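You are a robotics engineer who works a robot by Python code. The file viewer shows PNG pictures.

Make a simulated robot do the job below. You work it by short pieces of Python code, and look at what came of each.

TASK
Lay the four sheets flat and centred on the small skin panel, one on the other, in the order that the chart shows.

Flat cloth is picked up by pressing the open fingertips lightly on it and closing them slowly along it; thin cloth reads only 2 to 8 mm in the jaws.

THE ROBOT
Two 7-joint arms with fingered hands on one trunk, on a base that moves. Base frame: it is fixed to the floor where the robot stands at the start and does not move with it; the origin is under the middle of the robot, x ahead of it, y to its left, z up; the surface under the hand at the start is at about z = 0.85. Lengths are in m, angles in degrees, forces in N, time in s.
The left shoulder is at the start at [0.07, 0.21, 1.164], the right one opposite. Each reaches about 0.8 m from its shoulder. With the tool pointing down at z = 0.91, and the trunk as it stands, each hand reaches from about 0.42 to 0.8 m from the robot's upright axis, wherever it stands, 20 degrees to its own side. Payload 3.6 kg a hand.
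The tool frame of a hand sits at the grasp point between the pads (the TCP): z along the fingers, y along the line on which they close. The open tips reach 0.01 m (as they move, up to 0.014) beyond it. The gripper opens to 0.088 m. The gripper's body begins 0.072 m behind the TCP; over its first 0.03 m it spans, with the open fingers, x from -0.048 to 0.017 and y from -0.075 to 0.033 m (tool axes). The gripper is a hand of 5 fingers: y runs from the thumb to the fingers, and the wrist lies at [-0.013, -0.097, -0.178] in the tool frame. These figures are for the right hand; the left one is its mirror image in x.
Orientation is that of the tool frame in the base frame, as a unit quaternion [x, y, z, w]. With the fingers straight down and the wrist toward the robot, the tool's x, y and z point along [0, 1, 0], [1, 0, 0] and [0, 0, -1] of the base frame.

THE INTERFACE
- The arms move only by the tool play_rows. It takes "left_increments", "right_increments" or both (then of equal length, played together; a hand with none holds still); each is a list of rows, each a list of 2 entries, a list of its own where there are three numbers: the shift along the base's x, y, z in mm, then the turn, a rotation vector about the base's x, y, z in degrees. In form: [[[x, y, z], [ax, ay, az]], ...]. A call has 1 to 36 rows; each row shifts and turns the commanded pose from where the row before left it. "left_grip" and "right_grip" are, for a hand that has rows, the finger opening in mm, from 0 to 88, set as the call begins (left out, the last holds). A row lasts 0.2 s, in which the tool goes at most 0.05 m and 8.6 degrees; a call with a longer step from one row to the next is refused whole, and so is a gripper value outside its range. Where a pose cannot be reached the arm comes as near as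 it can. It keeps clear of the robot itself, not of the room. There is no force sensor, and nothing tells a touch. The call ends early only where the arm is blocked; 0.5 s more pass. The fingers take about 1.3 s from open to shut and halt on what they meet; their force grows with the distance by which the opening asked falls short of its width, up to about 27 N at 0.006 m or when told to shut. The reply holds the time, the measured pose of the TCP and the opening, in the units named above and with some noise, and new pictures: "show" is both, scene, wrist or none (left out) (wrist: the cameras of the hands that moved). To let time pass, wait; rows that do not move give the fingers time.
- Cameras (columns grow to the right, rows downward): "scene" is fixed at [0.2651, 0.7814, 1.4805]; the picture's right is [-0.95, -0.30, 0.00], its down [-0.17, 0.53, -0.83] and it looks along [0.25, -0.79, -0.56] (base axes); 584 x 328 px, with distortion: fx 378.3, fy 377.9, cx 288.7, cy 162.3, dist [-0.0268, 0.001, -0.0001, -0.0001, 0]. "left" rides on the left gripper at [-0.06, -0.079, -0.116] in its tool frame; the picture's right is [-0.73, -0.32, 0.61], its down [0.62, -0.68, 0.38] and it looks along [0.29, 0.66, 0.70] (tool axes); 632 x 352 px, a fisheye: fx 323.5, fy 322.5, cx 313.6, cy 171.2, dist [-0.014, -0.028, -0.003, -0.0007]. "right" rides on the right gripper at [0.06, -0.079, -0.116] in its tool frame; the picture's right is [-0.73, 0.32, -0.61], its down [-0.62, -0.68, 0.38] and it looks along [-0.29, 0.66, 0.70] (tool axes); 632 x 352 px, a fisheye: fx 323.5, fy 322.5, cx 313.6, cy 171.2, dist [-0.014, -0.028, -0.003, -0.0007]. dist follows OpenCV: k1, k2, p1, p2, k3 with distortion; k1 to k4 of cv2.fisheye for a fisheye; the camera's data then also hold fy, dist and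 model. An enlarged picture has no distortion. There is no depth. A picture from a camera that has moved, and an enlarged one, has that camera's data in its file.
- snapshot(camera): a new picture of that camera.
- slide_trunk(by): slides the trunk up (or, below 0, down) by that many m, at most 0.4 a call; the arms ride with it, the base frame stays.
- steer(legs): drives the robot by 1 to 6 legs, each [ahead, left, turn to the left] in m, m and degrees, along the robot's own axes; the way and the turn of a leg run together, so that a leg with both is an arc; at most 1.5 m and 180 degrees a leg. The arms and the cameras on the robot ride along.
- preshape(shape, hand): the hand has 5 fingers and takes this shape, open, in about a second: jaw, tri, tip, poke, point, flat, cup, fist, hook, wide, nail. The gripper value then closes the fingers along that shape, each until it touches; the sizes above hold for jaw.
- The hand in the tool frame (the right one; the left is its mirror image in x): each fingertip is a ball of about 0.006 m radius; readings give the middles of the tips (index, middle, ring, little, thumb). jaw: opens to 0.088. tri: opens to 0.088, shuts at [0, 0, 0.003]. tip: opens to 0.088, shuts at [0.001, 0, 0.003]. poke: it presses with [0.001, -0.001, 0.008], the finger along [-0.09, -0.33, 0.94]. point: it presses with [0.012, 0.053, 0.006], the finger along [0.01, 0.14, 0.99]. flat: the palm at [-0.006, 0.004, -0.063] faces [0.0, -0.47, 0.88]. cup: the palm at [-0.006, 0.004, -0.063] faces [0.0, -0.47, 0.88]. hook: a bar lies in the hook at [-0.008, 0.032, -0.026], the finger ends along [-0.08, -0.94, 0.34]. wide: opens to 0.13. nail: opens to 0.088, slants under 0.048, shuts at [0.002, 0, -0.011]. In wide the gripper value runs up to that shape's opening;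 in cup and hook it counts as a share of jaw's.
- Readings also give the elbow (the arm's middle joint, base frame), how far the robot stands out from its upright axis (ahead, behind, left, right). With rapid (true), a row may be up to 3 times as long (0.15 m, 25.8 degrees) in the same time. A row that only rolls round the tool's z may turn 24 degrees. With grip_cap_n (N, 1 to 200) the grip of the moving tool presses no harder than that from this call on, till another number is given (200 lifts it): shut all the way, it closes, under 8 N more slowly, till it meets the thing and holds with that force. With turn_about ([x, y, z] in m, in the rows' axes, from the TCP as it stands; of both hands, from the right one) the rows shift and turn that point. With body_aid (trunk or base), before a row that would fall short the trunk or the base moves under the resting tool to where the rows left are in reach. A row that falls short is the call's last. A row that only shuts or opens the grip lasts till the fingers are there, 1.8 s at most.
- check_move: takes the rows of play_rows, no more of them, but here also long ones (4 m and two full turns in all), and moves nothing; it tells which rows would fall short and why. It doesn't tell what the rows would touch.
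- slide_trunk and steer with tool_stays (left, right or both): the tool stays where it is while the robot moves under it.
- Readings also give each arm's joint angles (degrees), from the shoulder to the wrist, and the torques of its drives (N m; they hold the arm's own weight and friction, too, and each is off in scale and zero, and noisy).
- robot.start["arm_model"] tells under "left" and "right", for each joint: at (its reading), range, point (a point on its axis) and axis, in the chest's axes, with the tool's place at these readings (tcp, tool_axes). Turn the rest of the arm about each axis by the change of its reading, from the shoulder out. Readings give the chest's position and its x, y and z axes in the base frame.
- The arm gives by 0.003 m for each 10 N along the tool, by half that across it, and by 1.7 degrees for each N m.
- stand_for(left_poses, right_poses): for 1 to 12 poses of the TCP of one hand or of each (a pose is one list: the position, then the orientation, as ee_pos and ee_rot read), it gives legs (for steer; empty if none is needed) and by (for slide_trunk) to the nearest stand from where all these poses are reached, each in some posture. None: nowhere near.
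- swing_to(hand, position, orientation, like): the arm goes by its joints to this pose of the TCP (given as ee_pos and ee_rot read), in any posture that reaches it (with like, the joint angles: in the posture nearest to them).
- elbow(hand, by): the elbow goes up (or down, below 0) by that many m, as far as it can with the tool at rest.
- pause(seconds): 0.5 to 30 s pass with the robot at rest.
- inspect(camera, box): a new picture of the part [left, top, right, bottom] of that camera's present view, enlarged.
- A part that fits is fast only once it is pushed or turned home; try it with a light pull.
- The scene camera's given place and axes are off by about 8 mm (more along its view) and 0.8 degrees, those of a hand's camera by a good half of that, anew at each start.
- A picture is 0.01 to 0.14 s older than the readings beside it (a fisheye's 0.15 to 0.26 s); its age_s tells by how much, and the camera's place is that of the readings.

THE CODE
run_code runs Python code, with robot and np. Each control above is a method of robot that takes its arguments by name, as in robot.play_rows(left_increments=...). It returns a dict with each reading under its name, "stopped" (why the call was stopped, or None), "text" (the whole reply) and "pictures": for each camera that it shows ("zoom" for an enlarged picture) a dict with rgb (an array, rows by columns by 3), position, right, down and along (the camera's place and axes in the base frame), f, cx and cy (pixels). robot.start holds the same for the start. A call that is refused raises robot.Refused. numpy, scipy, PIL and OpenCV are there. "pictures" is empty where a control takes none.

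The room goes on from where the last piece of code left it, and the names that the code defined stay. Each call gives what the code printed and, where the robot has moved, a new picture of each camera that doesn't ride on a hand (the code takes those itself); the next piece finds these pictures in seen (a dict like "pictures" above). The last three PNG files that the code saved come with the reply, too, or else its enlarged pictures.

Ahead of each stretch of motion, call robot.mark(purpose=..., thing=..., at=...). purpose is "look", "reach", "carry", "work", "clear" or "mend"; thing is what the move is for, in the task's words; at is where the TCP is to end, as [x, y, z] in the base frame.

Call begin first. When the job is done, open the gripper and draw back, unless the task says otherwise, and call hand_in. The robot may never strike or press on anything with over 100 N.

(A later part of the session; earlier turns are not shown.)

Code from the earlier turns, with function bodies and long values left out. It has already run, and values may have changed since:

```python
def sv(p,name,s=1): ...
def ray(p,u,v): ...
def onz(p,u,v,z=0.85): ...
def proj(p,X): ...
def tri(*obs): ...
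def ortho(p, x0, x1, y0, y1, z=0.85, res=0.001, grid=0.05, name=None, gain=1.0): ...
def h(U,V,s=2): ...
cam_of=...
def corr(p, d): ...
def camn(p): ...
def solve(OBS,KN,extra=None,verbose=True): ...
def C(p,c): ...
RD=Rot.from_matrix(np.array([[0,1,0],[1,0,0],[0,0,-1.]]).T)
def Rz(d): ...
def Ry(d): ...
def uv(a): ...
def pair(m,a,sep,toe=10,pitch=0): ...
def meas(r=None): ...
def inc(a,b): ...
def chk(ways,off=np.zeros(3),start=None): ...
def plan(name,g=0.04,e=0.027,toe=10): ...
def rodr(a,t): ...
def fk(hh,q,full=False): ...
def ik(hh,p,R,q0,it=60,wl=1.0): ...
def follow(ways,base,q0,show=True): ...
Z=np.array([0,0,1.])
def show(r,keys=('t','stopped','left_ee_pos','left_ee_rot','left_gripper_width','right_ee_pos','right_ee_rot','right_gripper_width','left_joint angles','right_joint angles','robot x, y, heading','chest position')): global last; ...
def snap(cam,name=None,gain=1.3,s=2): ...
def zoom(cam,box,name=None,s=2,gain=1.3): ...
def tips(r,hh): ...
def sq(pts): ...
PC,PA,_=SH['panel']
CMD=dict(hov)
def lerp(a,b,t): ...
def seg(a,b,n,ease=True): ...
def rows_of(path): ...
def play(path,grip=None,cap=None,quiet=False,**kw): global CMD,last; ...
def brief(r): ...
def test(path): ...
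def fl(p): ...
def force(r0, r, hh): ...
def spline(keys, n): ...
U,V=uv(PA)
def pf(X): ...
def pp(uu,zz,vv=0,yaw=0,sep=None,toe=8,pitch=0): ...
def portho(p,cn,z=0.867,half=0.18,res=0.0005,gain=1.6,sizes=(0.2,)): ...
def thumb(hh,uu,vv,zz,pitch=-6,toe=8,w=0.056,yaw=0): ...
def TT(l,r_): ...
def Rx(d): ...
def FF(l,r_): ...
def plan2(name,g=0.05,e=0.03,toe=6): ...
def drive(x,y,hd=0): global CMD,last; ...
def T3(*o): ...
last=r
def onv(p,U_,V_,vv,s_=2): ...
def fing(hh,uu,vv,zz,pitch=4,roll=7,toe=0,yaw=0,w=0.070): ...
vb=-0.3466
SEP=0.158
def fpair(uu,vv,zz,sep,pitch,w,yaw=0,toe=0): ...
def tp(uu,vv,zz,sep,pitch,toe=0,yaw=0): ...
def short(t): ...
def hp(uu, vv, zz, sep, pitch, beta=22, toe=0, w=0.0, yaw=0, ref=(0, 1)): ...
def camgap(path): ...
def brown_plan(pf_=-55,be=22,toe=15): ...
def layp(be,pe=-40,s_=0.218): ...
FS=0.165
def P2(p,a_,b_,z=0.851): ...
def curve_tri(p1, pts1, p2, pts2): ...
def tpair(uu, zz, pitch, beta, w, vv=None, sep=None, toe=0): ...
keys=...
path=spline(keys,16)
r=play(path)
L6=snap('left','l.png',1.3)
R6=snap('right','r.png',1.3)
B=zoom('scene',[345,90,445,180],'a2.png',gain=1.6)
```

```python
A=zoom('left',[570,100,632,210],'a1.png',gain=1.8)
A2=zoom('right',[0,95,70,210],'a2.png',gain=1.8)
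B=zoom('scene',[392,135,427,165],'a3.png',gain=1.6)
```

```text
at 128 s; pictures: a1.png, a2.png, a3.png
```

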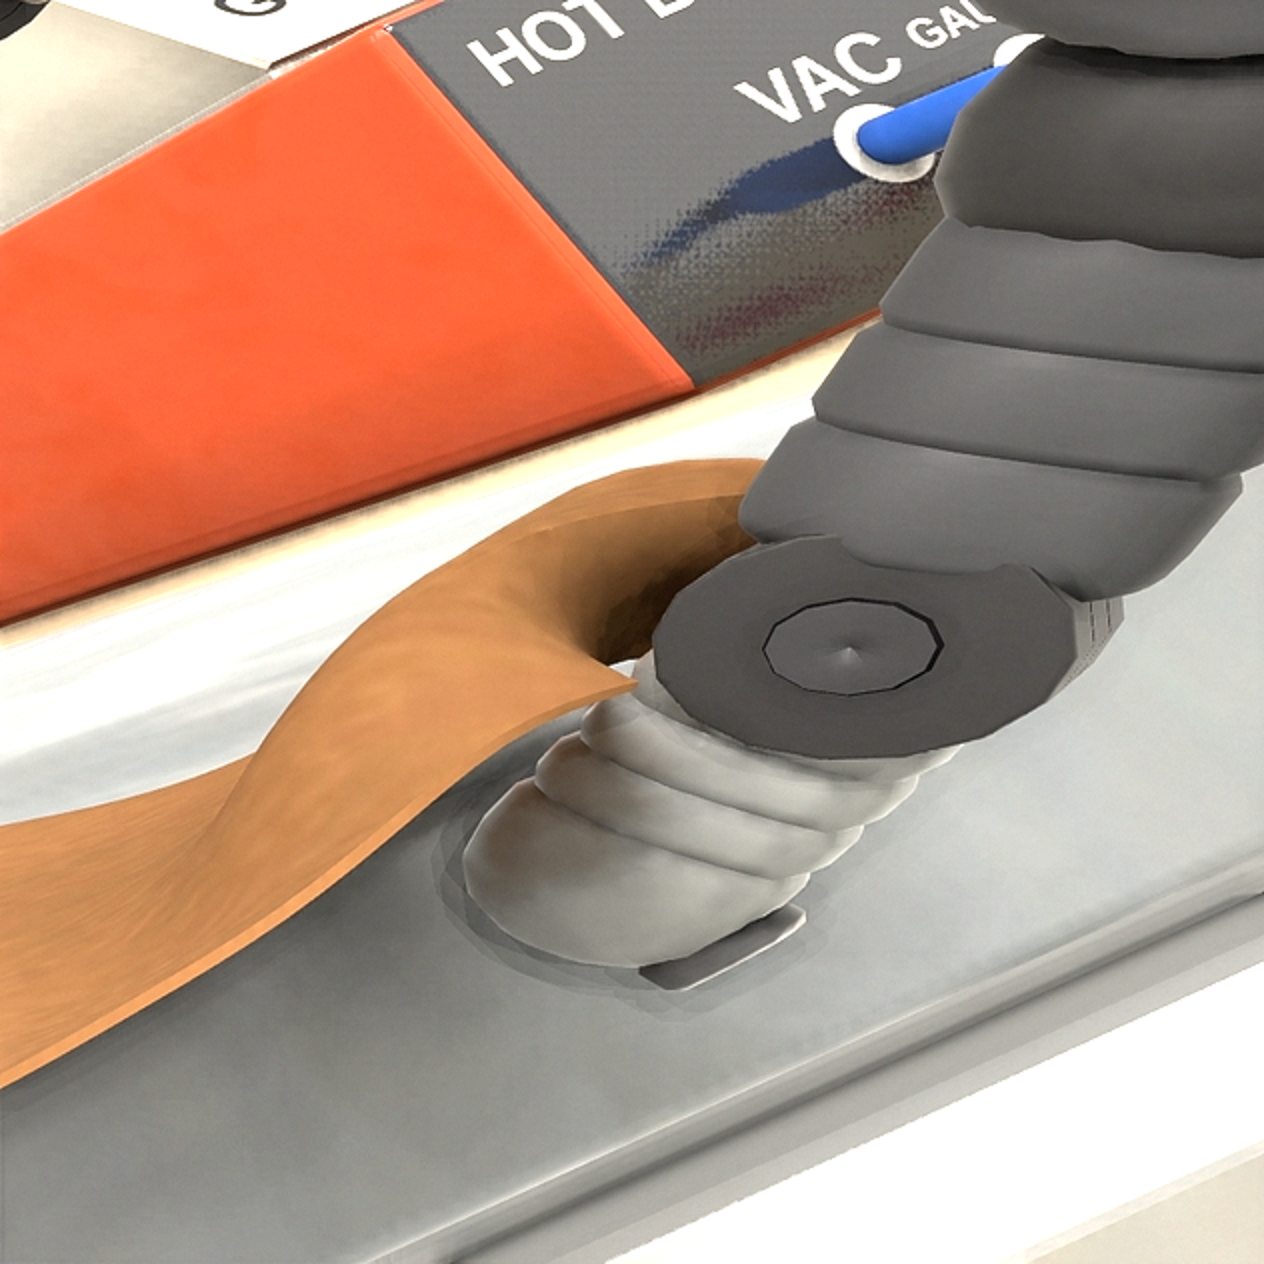

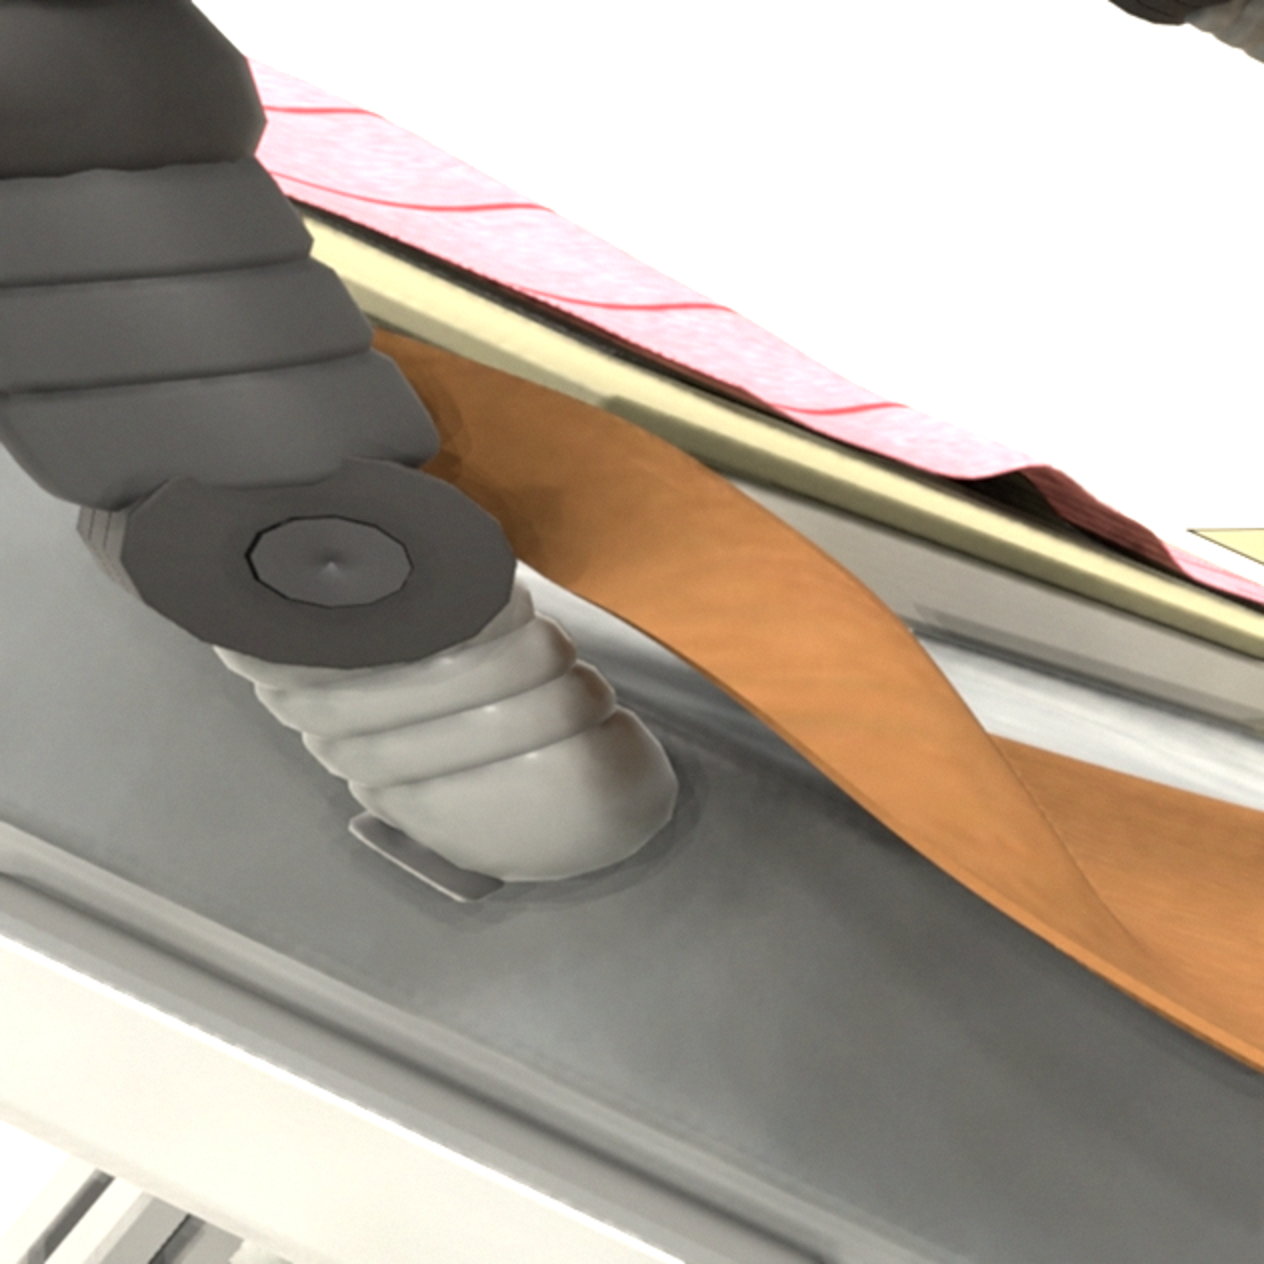

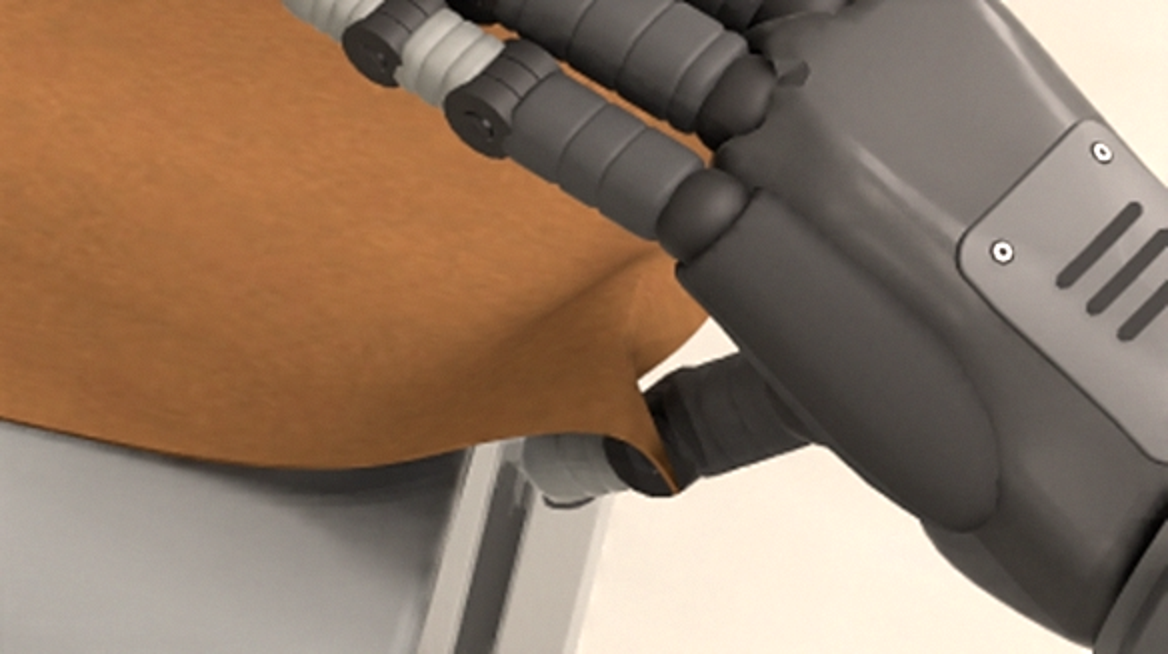

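```python
r=play([CMD]*8,grip=0,cap=10)
print(r['left_fingertips'],r['right_fingertips'])
L6=snap('left','l.png',1.3); R6=snap('right','r.png',1.3)
B=zoom('scene',[365,110,445,170],'a3.png',gain=1.6)
```

```text
t 134.3 stopped None
  left [0.2128, -0.2489, 0.8898] err [-0.2 -1.3 -0.1] [ 0.1 -0.1  0.1] w 0.0 tipz [0.8912 0.8856 0.8847 0.8877 0.8834] tq [16.43, -0.57, 7.42, 2.77, -0.66, -0.31, -0.01]
  right [0.1984, -0.4072, 0.8895] err [-1.8 -0.6 -0.4] [-0.1  0.   0.2] w 0.0082 tipz [0.9201 0.8839 0.8979 0.9008 0.9018] tq [4.35, 5.41, 2.21, 5.94, 0.05, -1.01, 0.0]
[[-0.0043, 0.0021, 0.003], [0.0111, -0.0007, 0.0033], [0.0231, -0.0009, -0.0005], [0.0354, 0.0008, -0.0098], [0.0015, -0.0057, 0.0026]] [[0.0049, 0.0358, 0.0046], [-0.0097, -0.0034, 0.0015], [-0.023, 0.0143, -0.0007], [-0.036, 0.016, -0.01], [0.0034, 0.0125, -0.0014]]
at 134 s; pictures: scene, l.png, r.png, a3.png
```

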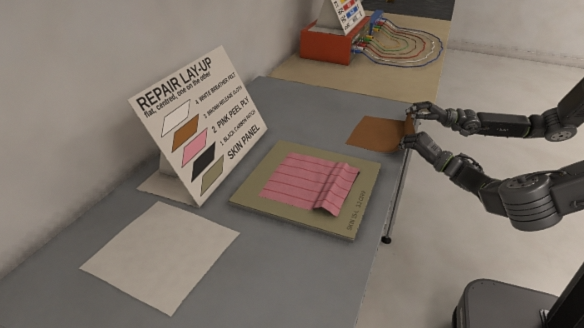

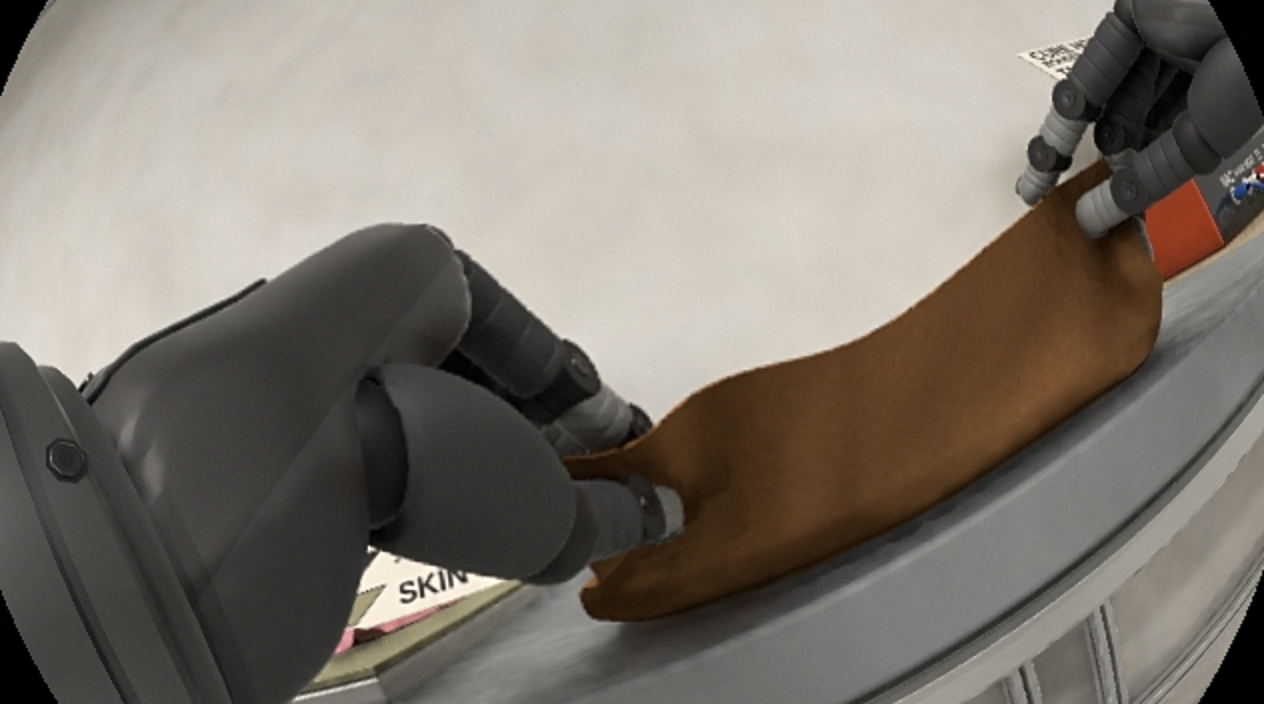

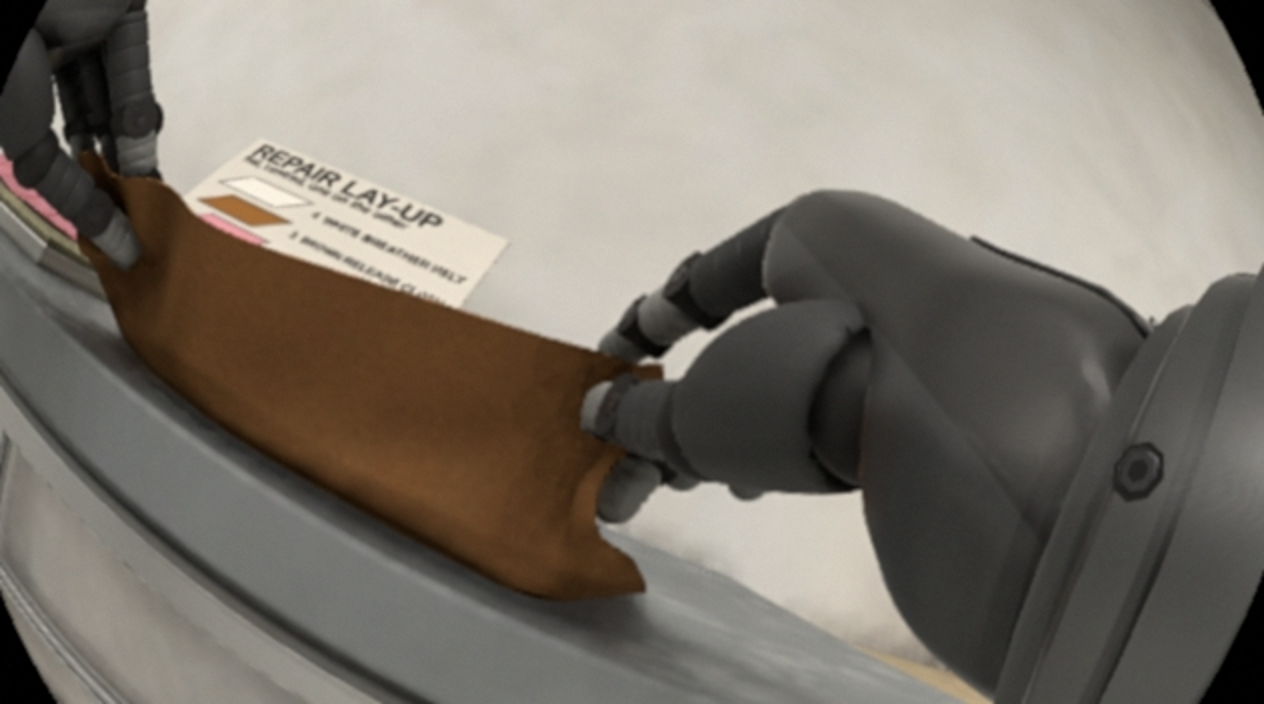

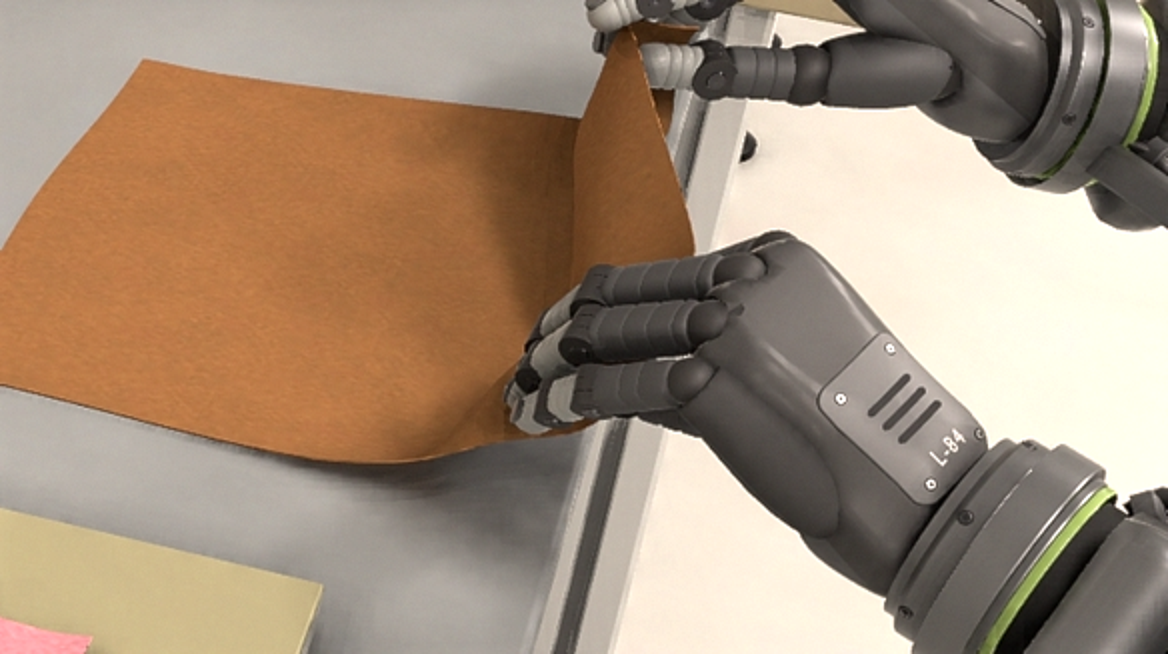

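```python
r=robot.pause(seconds=0.5); last=r; brief(r); print(r['left_fingertips'],r['right_fingertips'])
A=zoom('left',[490,30,632,170],'a1.png',gain=1.8)
A2=zoom('right',[270,130,400,310],'a2.png',gain=1.8)
B=zoom('scene',[390,98,440,135],'a3.png',gain=1.6)
```

```text
t 134.8 stopped None
  left [0.2128, -0.2489, 0.8898] err [-0.2 -1.3 -0.1] [ 0.1 -0.1  0.1] w 0.0 tipz [0.8912 0.8856 0.8847 0.8877 0.8834] tq [16.17, -0.53, 7.24, 2.87, -0.59, -0.28, -0.03]
  right [0.1984, -0.4072, 0.8895] err [-1.8 -0.6 -0.4] [-0.1  0.   0.2] w 0.0082 tipz [0.9201 0.8839 0.8979 0.9008 0.9018] tq [4.4, 5.34, 2.35, 5.9, 0.02, -1.02, 0.01]
[[-0.0043, 0.0021, 0.003], [0.0111, -0.0007, 0.0033], [0.0231, -0.0009, -0.0005], [0.0354, 0.0008, -0.0098], [0.0015, -0.0057, 0.0026]] [[0.0049, 0.0358, 0.0046], [-0.0097, -0.0034, 0.0015], [-0.023, 0.0143, -0.0007], [-0.036, 0.016, -0.01], [0.0034, 0.0125, -0.0014]]
at 135 s; pictures: scene, a1.png, a2.png, a3.png
```

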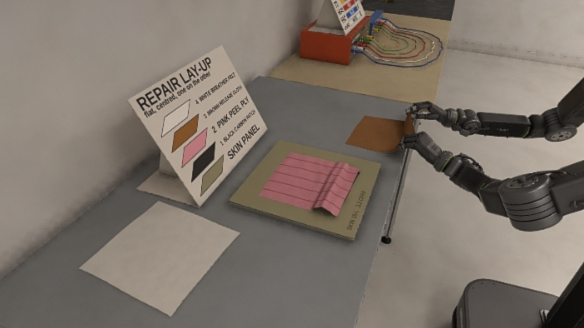

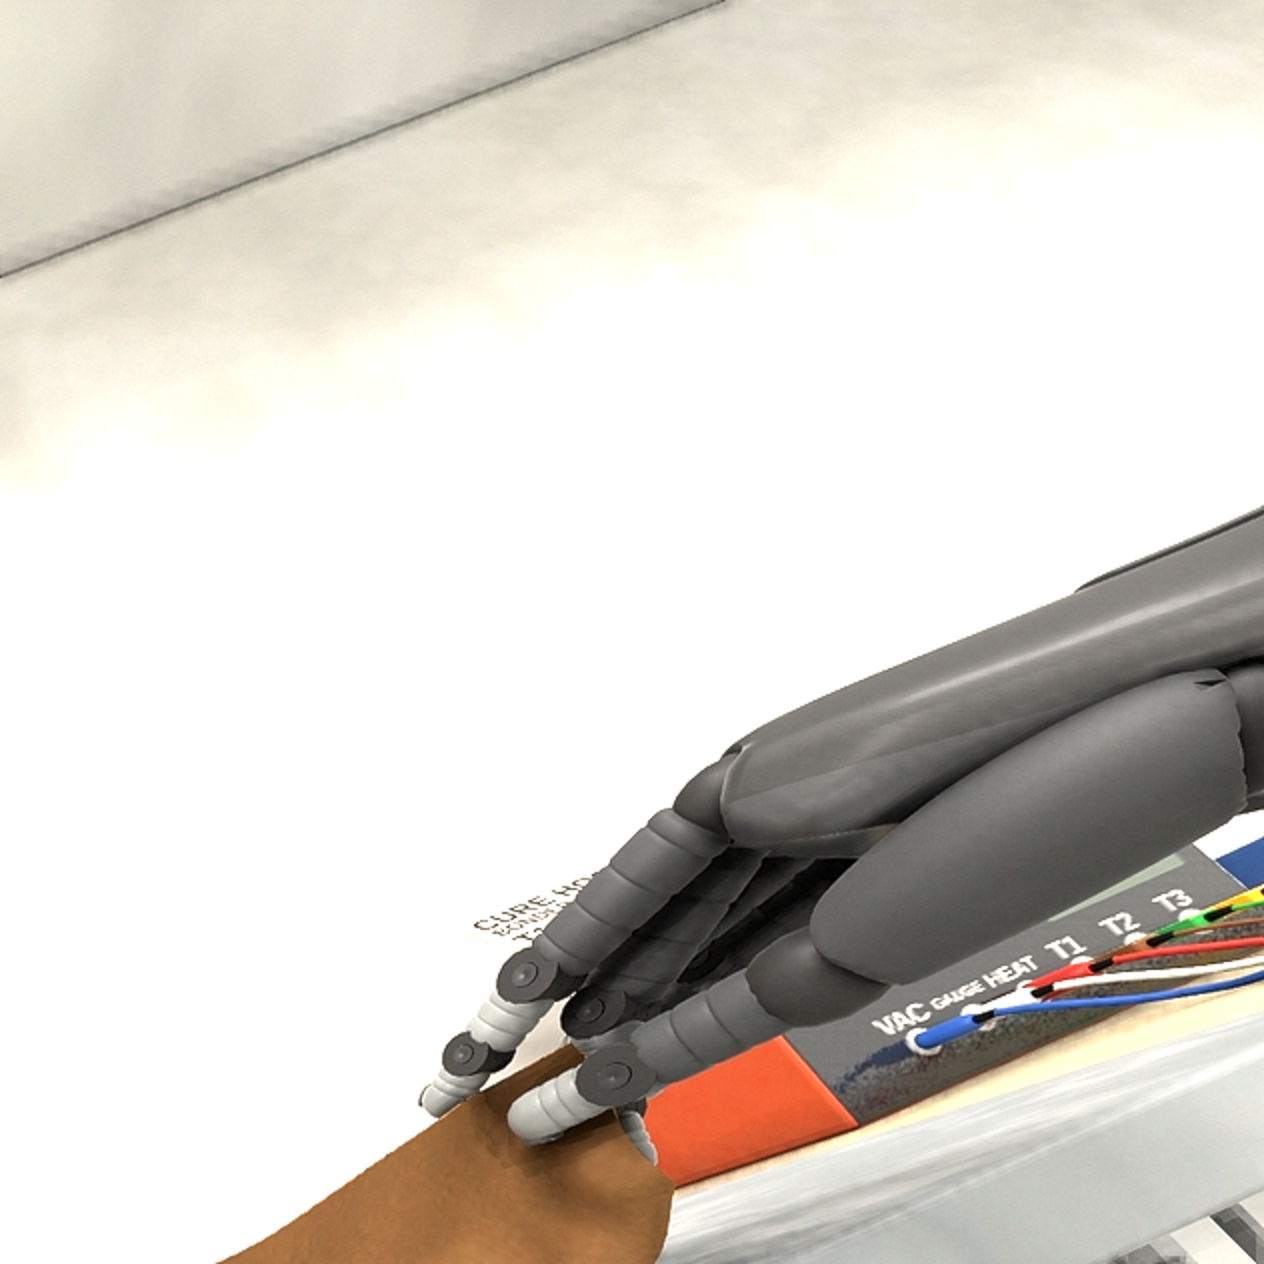

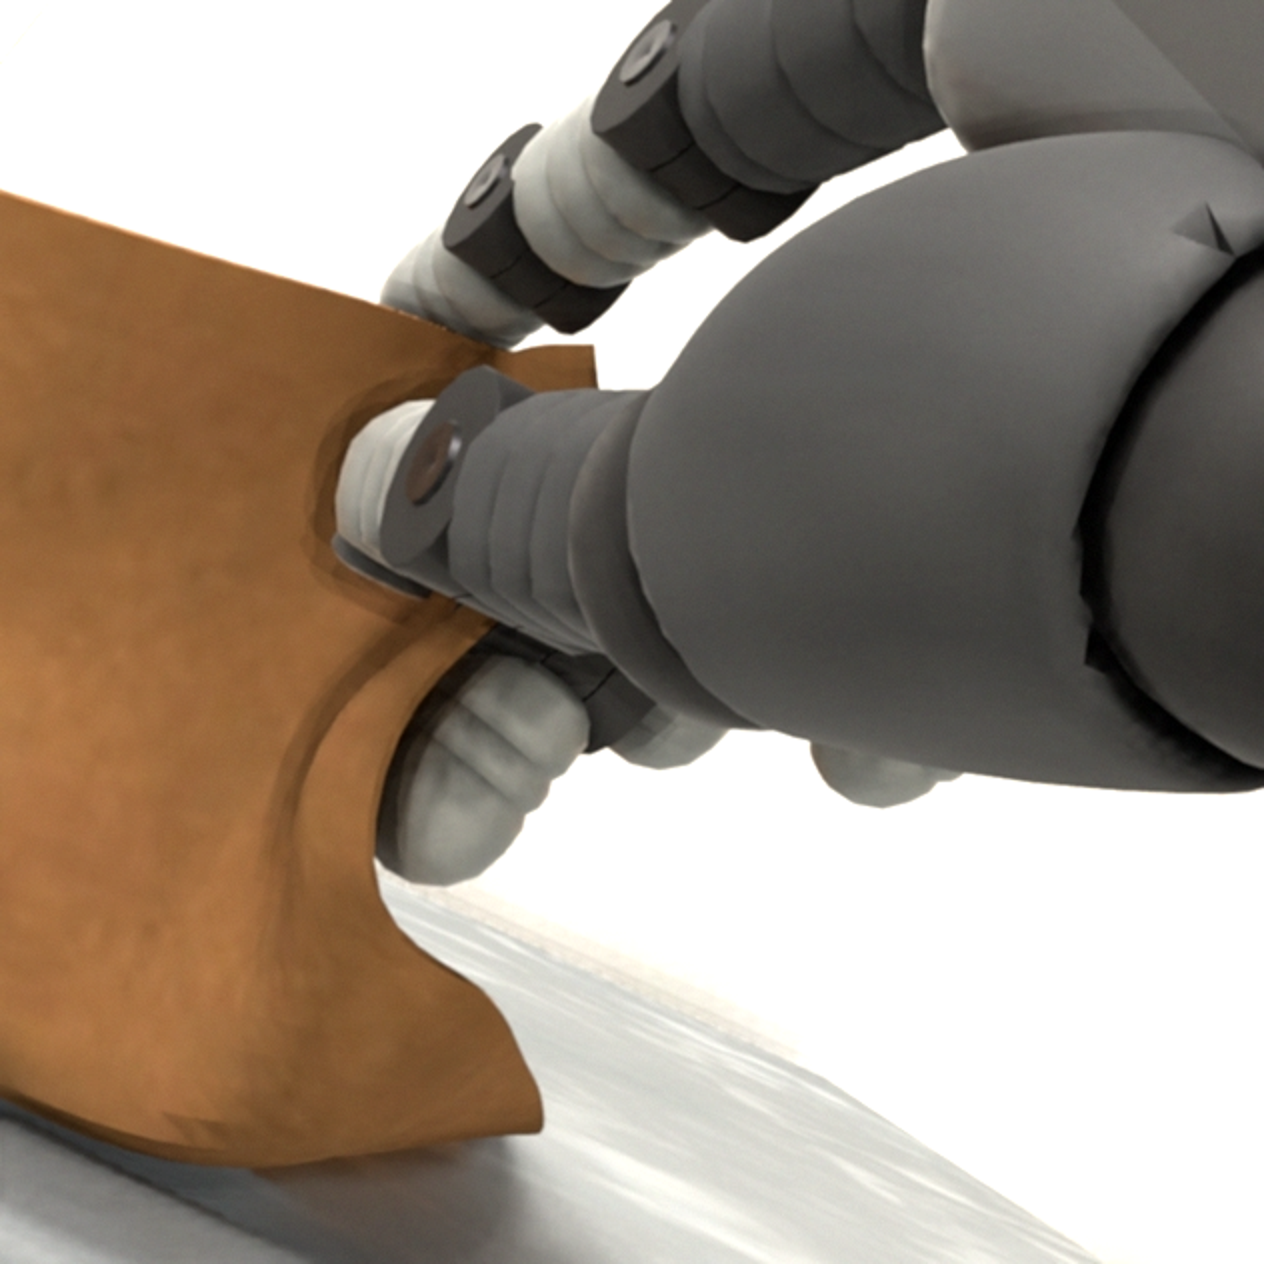

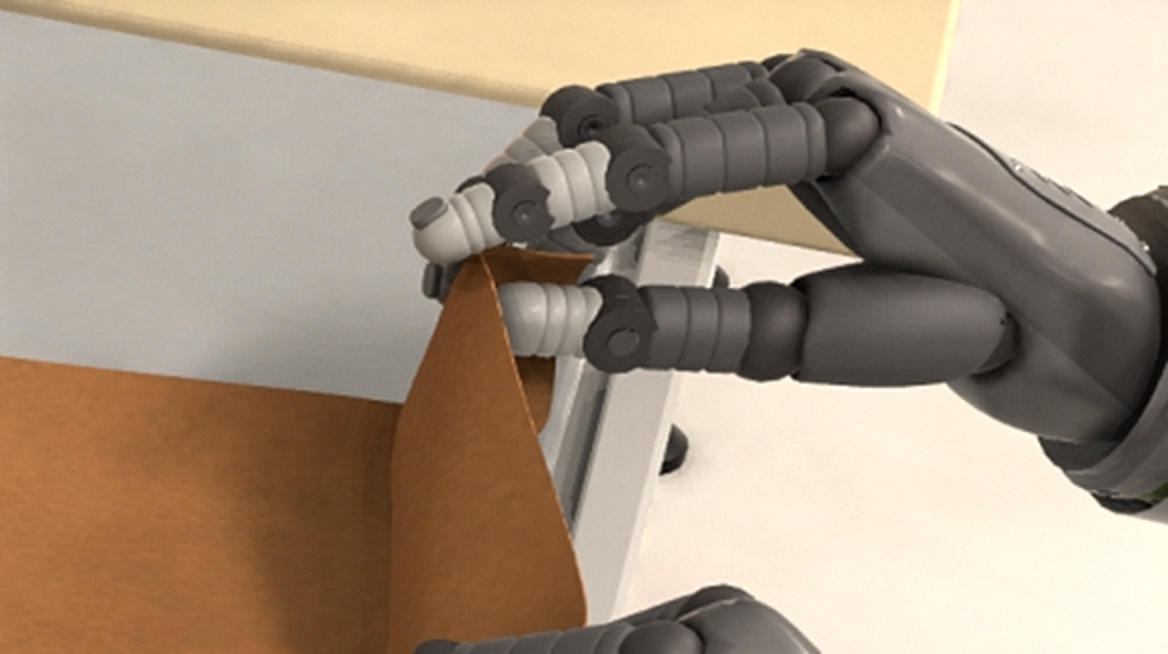

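```python
robot.mark(purpose='mend',thing='brown release cloth',at=fl(CMD['right'][0]))
RO={'right':CMD['right']}
r=play([RO]*4,grip=34)
print(r['right_fingertips'])
A=zoom('left',[490,60,632,190],'a1.png',gain=1.8)
R6=snap('right','r.png',1.5)
```

```text
t 136.4 stopped None
  left [0.2128, -0.2489, 0.8898] err [-0.2 -1.3 -0.1] [ 0.1 -0.1  0.1] w 0.0 tipz [0.8912 0.8856 0.8847 0.8877 0.8834] tq [16.53, -0.47, 7.32, 2.71, -0.58, -0.31, -0.05]
  right [0.1984, -0.4072, 0.8895] err [-1.8 -0.6 -0.4] [-0.1  0.   0.2] w 0.0346 tipz [0.9093 0.9068 0.9054 0.9096 0.8674] tq [4.46, 5.45, 2.27, 5.93, 0.06, -1.01, 0.02]
[[0.0041, 0.0231, 0.0032], [-0.0102, 0.0229, 0.0021], [-0.0236, 0.0233, 0.0], [-0.0358, 0.026, -0.0099], [0.0, -0.0239, 0.0023]]
at 136 s; pictures: scene, a1.png, r.png
```

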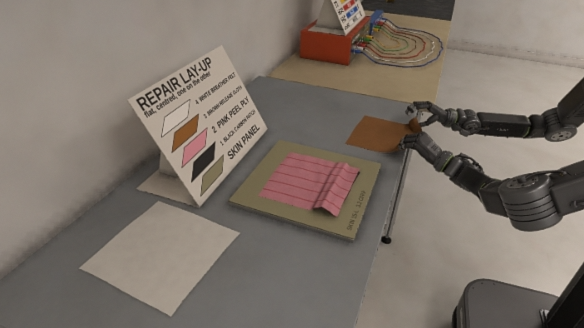

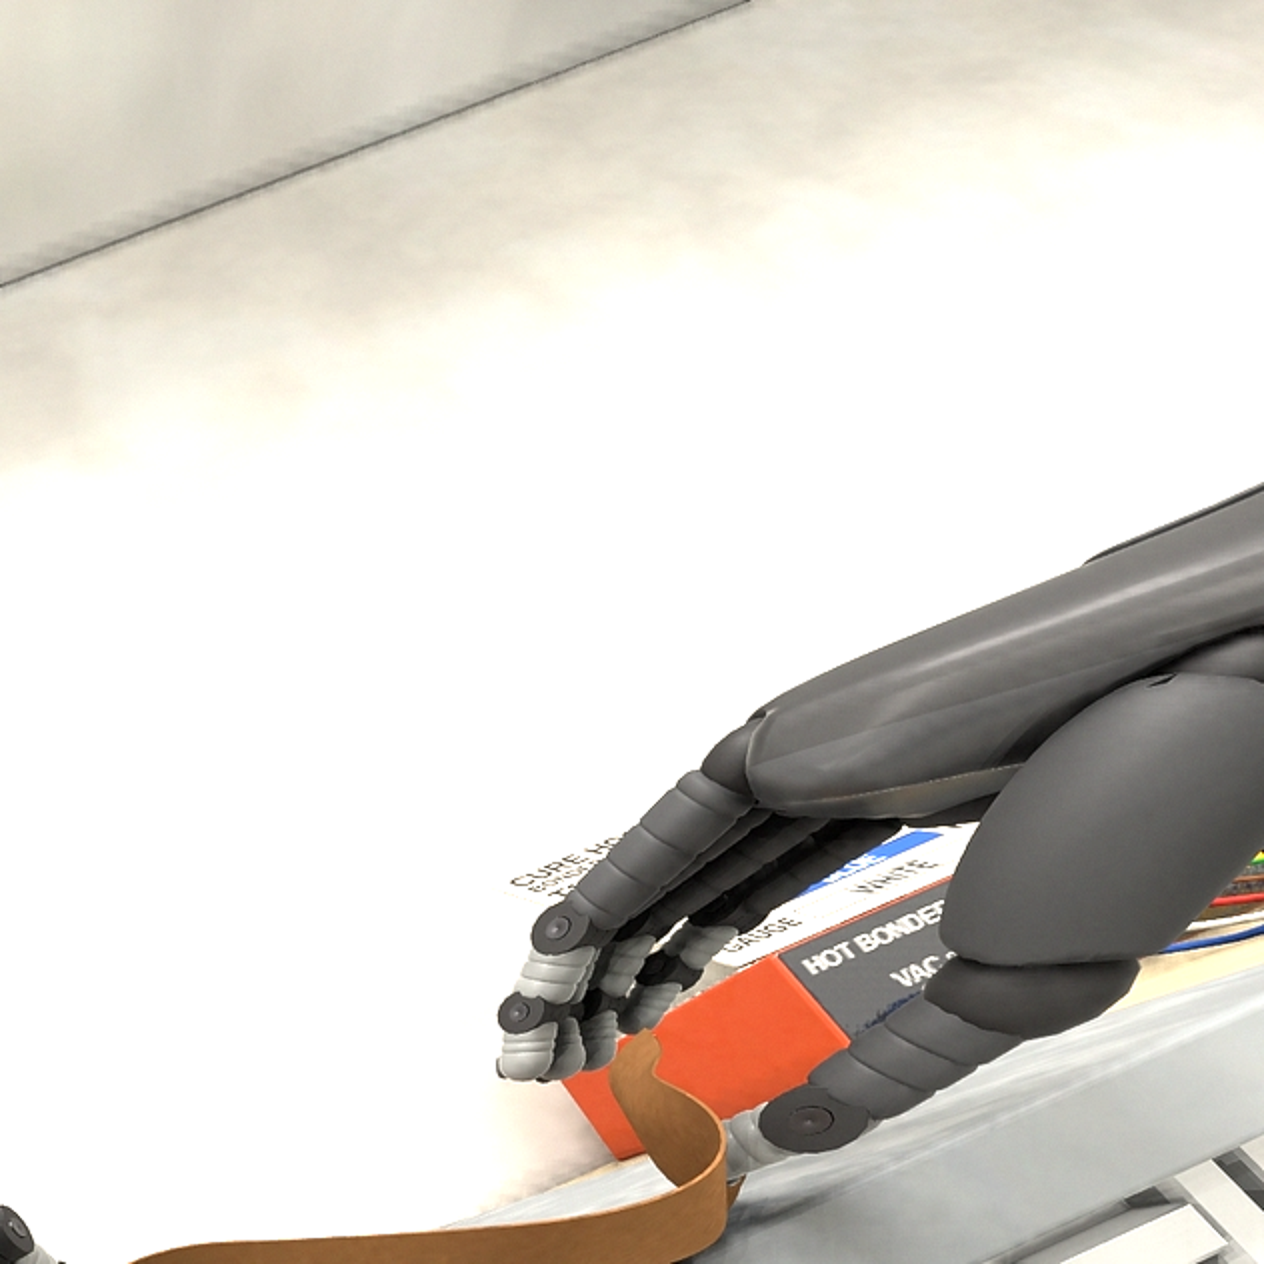

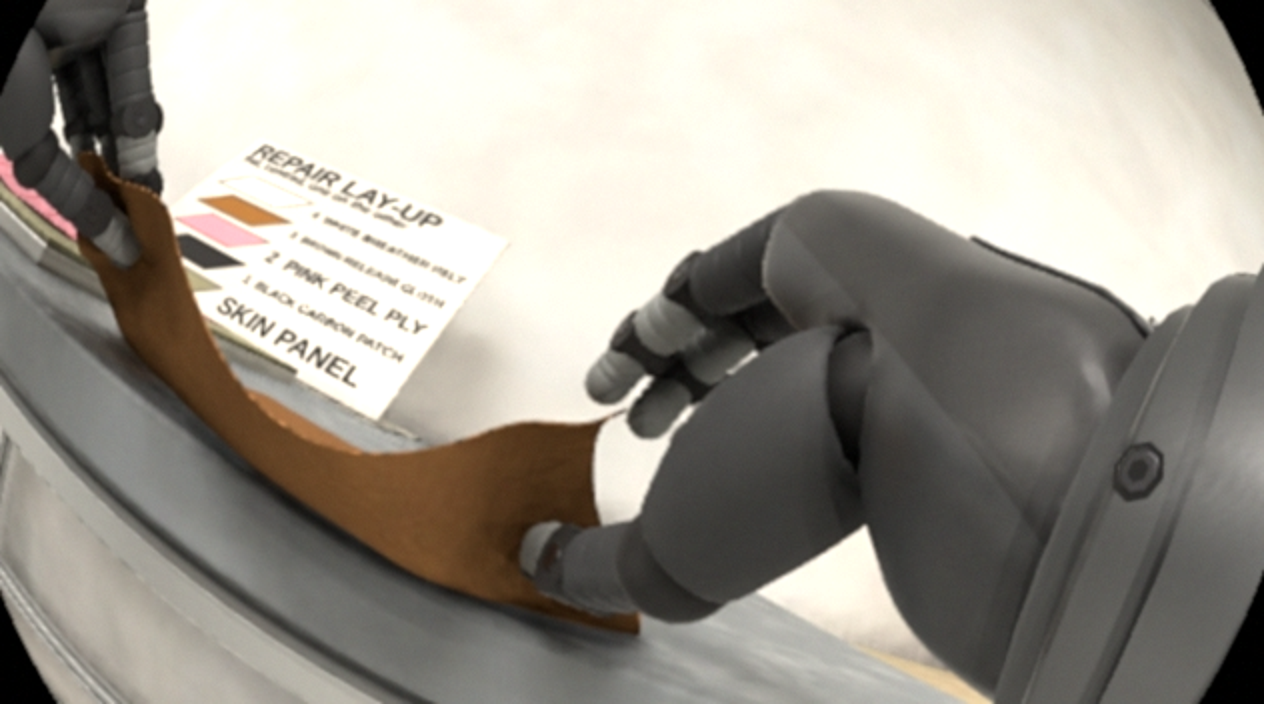

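```python
B=zoom('scene',[385,100,440,142],'a3.png',gain=1.6)
L6=snap('left','l.png',1.5)
print([pf(x) for x in tips(last,'right')])
print('corner',T3((A,645,1030),(R6,624,409)))
```

```text
[array([-0.1944, -0.422 ,  0.9093]), array([-0.1899, -0.4354,  0.9068]), array([-0.1864, -0.4484,  0.9054]), array([-0.1884, -0.4637,  0.9096]), array([-0.2156, -0.4262,  0.8674])]
corner (array([-0.2177, -0.4292,  0.9025]), [0.0002, 0.0002])
at 136 s; pictures: a3.png, l.png
```

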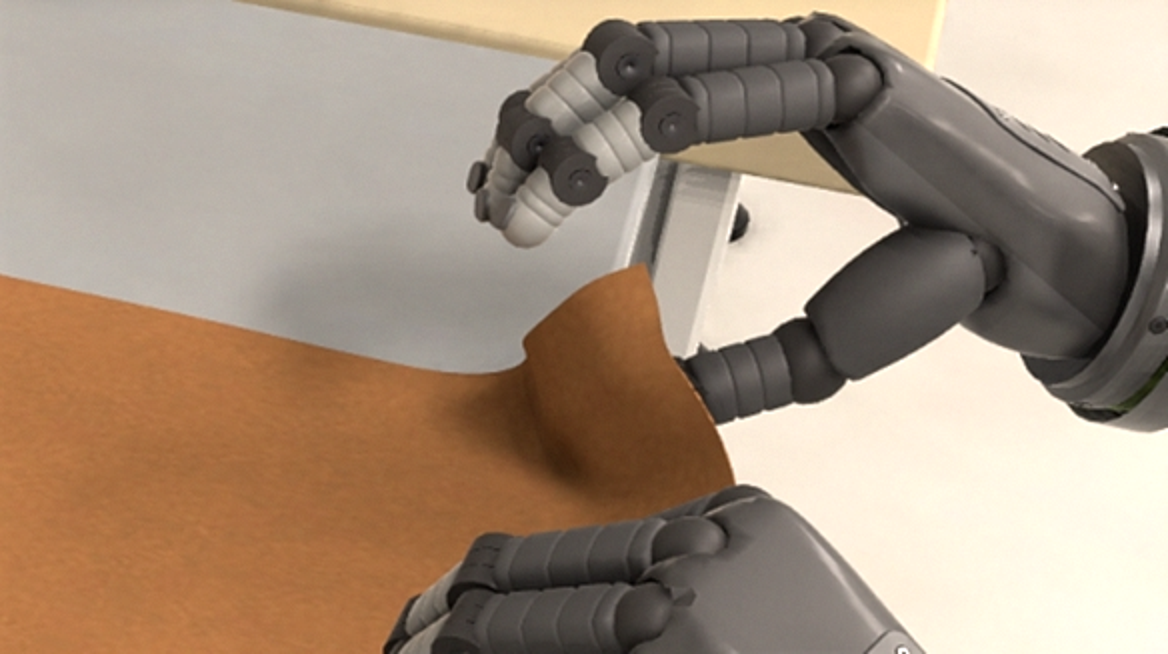

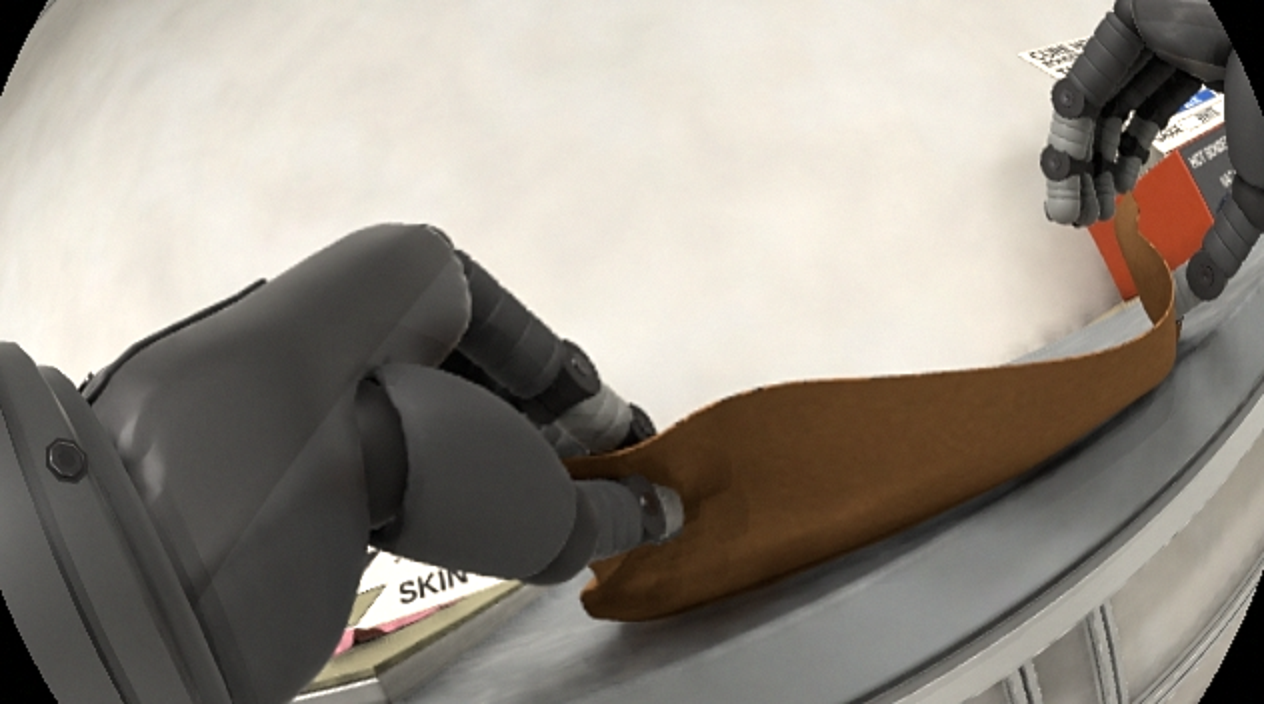

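```python
print('near edge'); curve_tri(R6,[(565,425),(520,422),(480,433),(440,446),(370,454)],B,[(644,263),(655,295),(664,335),(685,375),(712,415),(728,450),(735,484)])
print('right edge'); curve_tri(B,[(600,278),(560,308),(523,346),(490,374)],R6,[(624,409),(602,420),(595,445),(594,480),(600,520),(625,570),(640,612),(639,632)])
print('via left'); curve_tri(R6,[(565,425),(520,422),(480,433),(440,446),(370,454)],L6,[(1130,195),(1139,210),(1137,232),(1160,255),(1174,290),(1165,320),(1130,342),(1070,358),(980,368),(800,381)])
```

```text
near edge
[-0.2254 -0.4197  0.8938] [0.0, 0.0]
[-0.2297 -0.4118  0.8903] [0.0, 0.0]
[-0.2362 -0.4068  0.8849] [0.0, 0.0]
[-0.2424 -0.4024  0.8796] [0.0, 0.0]
[-0.2481 -0.393   0.8731] [0.0, 0.0]
right edge
[-0.2114 -0.426   0.8972] [0.0, 0.0]
[-0.2046 -0.4294  0.8867] [0.0, 0.0]
[-0.1983 -0.4474  0.8669] [0.0, 0.0]
[-0.1925 -0.4555  0.8549] [0.0004, 0.0004]
via left
[-0.2244 -0.4196  0.8939] [0.0, 0.0]
[-0.2283 -0.4116  0.8904] [0.0, 0.0]
[-0.2357 -0.4067  0.8849] [0.0, 0.0]
[-0.2409 -0.402   0.8796] [0.0, 0.0]
[-0.2469 -0.3926  0.8729] [0.0, 0.0]
at 136 s; pictures: none, as the robot has not moved
```

```python
def one(hh,uu,vv,zz,pitch,beta,toe=0,yaw=0):
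    sg=1 if hh=='right' else -1
    R=Rz(PA+yaw)*Rz(sg*toe)*Ry(pitch)*Rx(sg*beta)*RD
    return (PC+U*uu+V*vv+Z*zz-R.apply([0,0,0.002]),R)
for pt,be,toe in((-30,5,25),(-30,10,28),(-35,12,22),(-25,10,30)):
    w={'left':CMD['left'],'right':one('right',-0.217,-0.421,0.878,pt,be,toe)}
    R=Rz(-PA)*w['right'][1]; zt_=R.apply([0,0,1]); e1=np.array([-0.54,0.66,-0.52]); e2=np.array([0.44,-0.4,-0.8])
    nxt=[hp(-0.17,vb,0.96,0.165,-35,28),hp(-0.085,vb,1.1,0.165,-15,28)]
    print(pt,be,toe,round(np.degrees(np.arctan2(zt_@e1,zt_@e2))),round(R.apply([0,1,0])@np.array([.74,.66,.07]),2),camgap([w]),short(test(seg(CMD,w,7)+nxt)))
```

```text
-30 5 25 29 0.86 0.171 every row is in reach
-30 10 28 37 0.87 0.189 every row is in reach
-35 12 22 33 0.8 0.178 every row is in reach
-25 10 30 39 0.91 0.195 every row is in reach
at 136 s; pictures: scene
```

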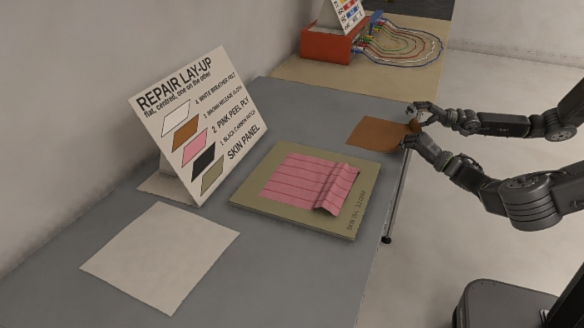

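```python
w={'right':one('right',-0.216,-0.421,0.878,-30,5,25)}
r=play(seg({'right':CMD['right']},w,7))
print([pf(x) for x in tips(last,'right')],last['right_joint angles'])
A=zoom('left',[490,40,632,190],'a1.png',gain=1.8,s=1)
R6=snap('right','r.png',1.5)
B=zoom('scene',[385,100,440,142],'a3.png',gain=1.6)
```

```text
t 138.4 stopped None
  left [0.2134, -0.2504, 0.891] err [ 0.4 -2.8  1.1] [ 0.1 -0.1  0.1] w 0.0 tipz [0.8924 0.8868 0.8859 0.8889 0.8846] tq [16.55, -0.2, 7.44, 2.85, -0.53, -0.31, -0.03]
  right [0.1879, -0.4019, 0.8803] err [-0.4 -1.1  0.6] [ 0.3 -0.1  0.2] w 0.0346 tipz [0.8895 0.8892 0.8902 0.8991 0.8662] tq [5.8, 8.38, 3.79, 3.77, -0.03, -1.06, -0.02]
[array([-0.1996, -0.4097,  0.8895]), array([-0.1936, -0.4227,  0.8892]), array([-0.1879, -0.435 ,  0.8902]), array([-0.1843, -0.4477,  0.8991]), array([-0.2344, -0.4314,  0.8662])] [14.5, 53.8, -28.9, 111.6, -144.1, 27.5, -156.0]
at 138 s; pictures: scene, a1.png, r.png, a3.png
```

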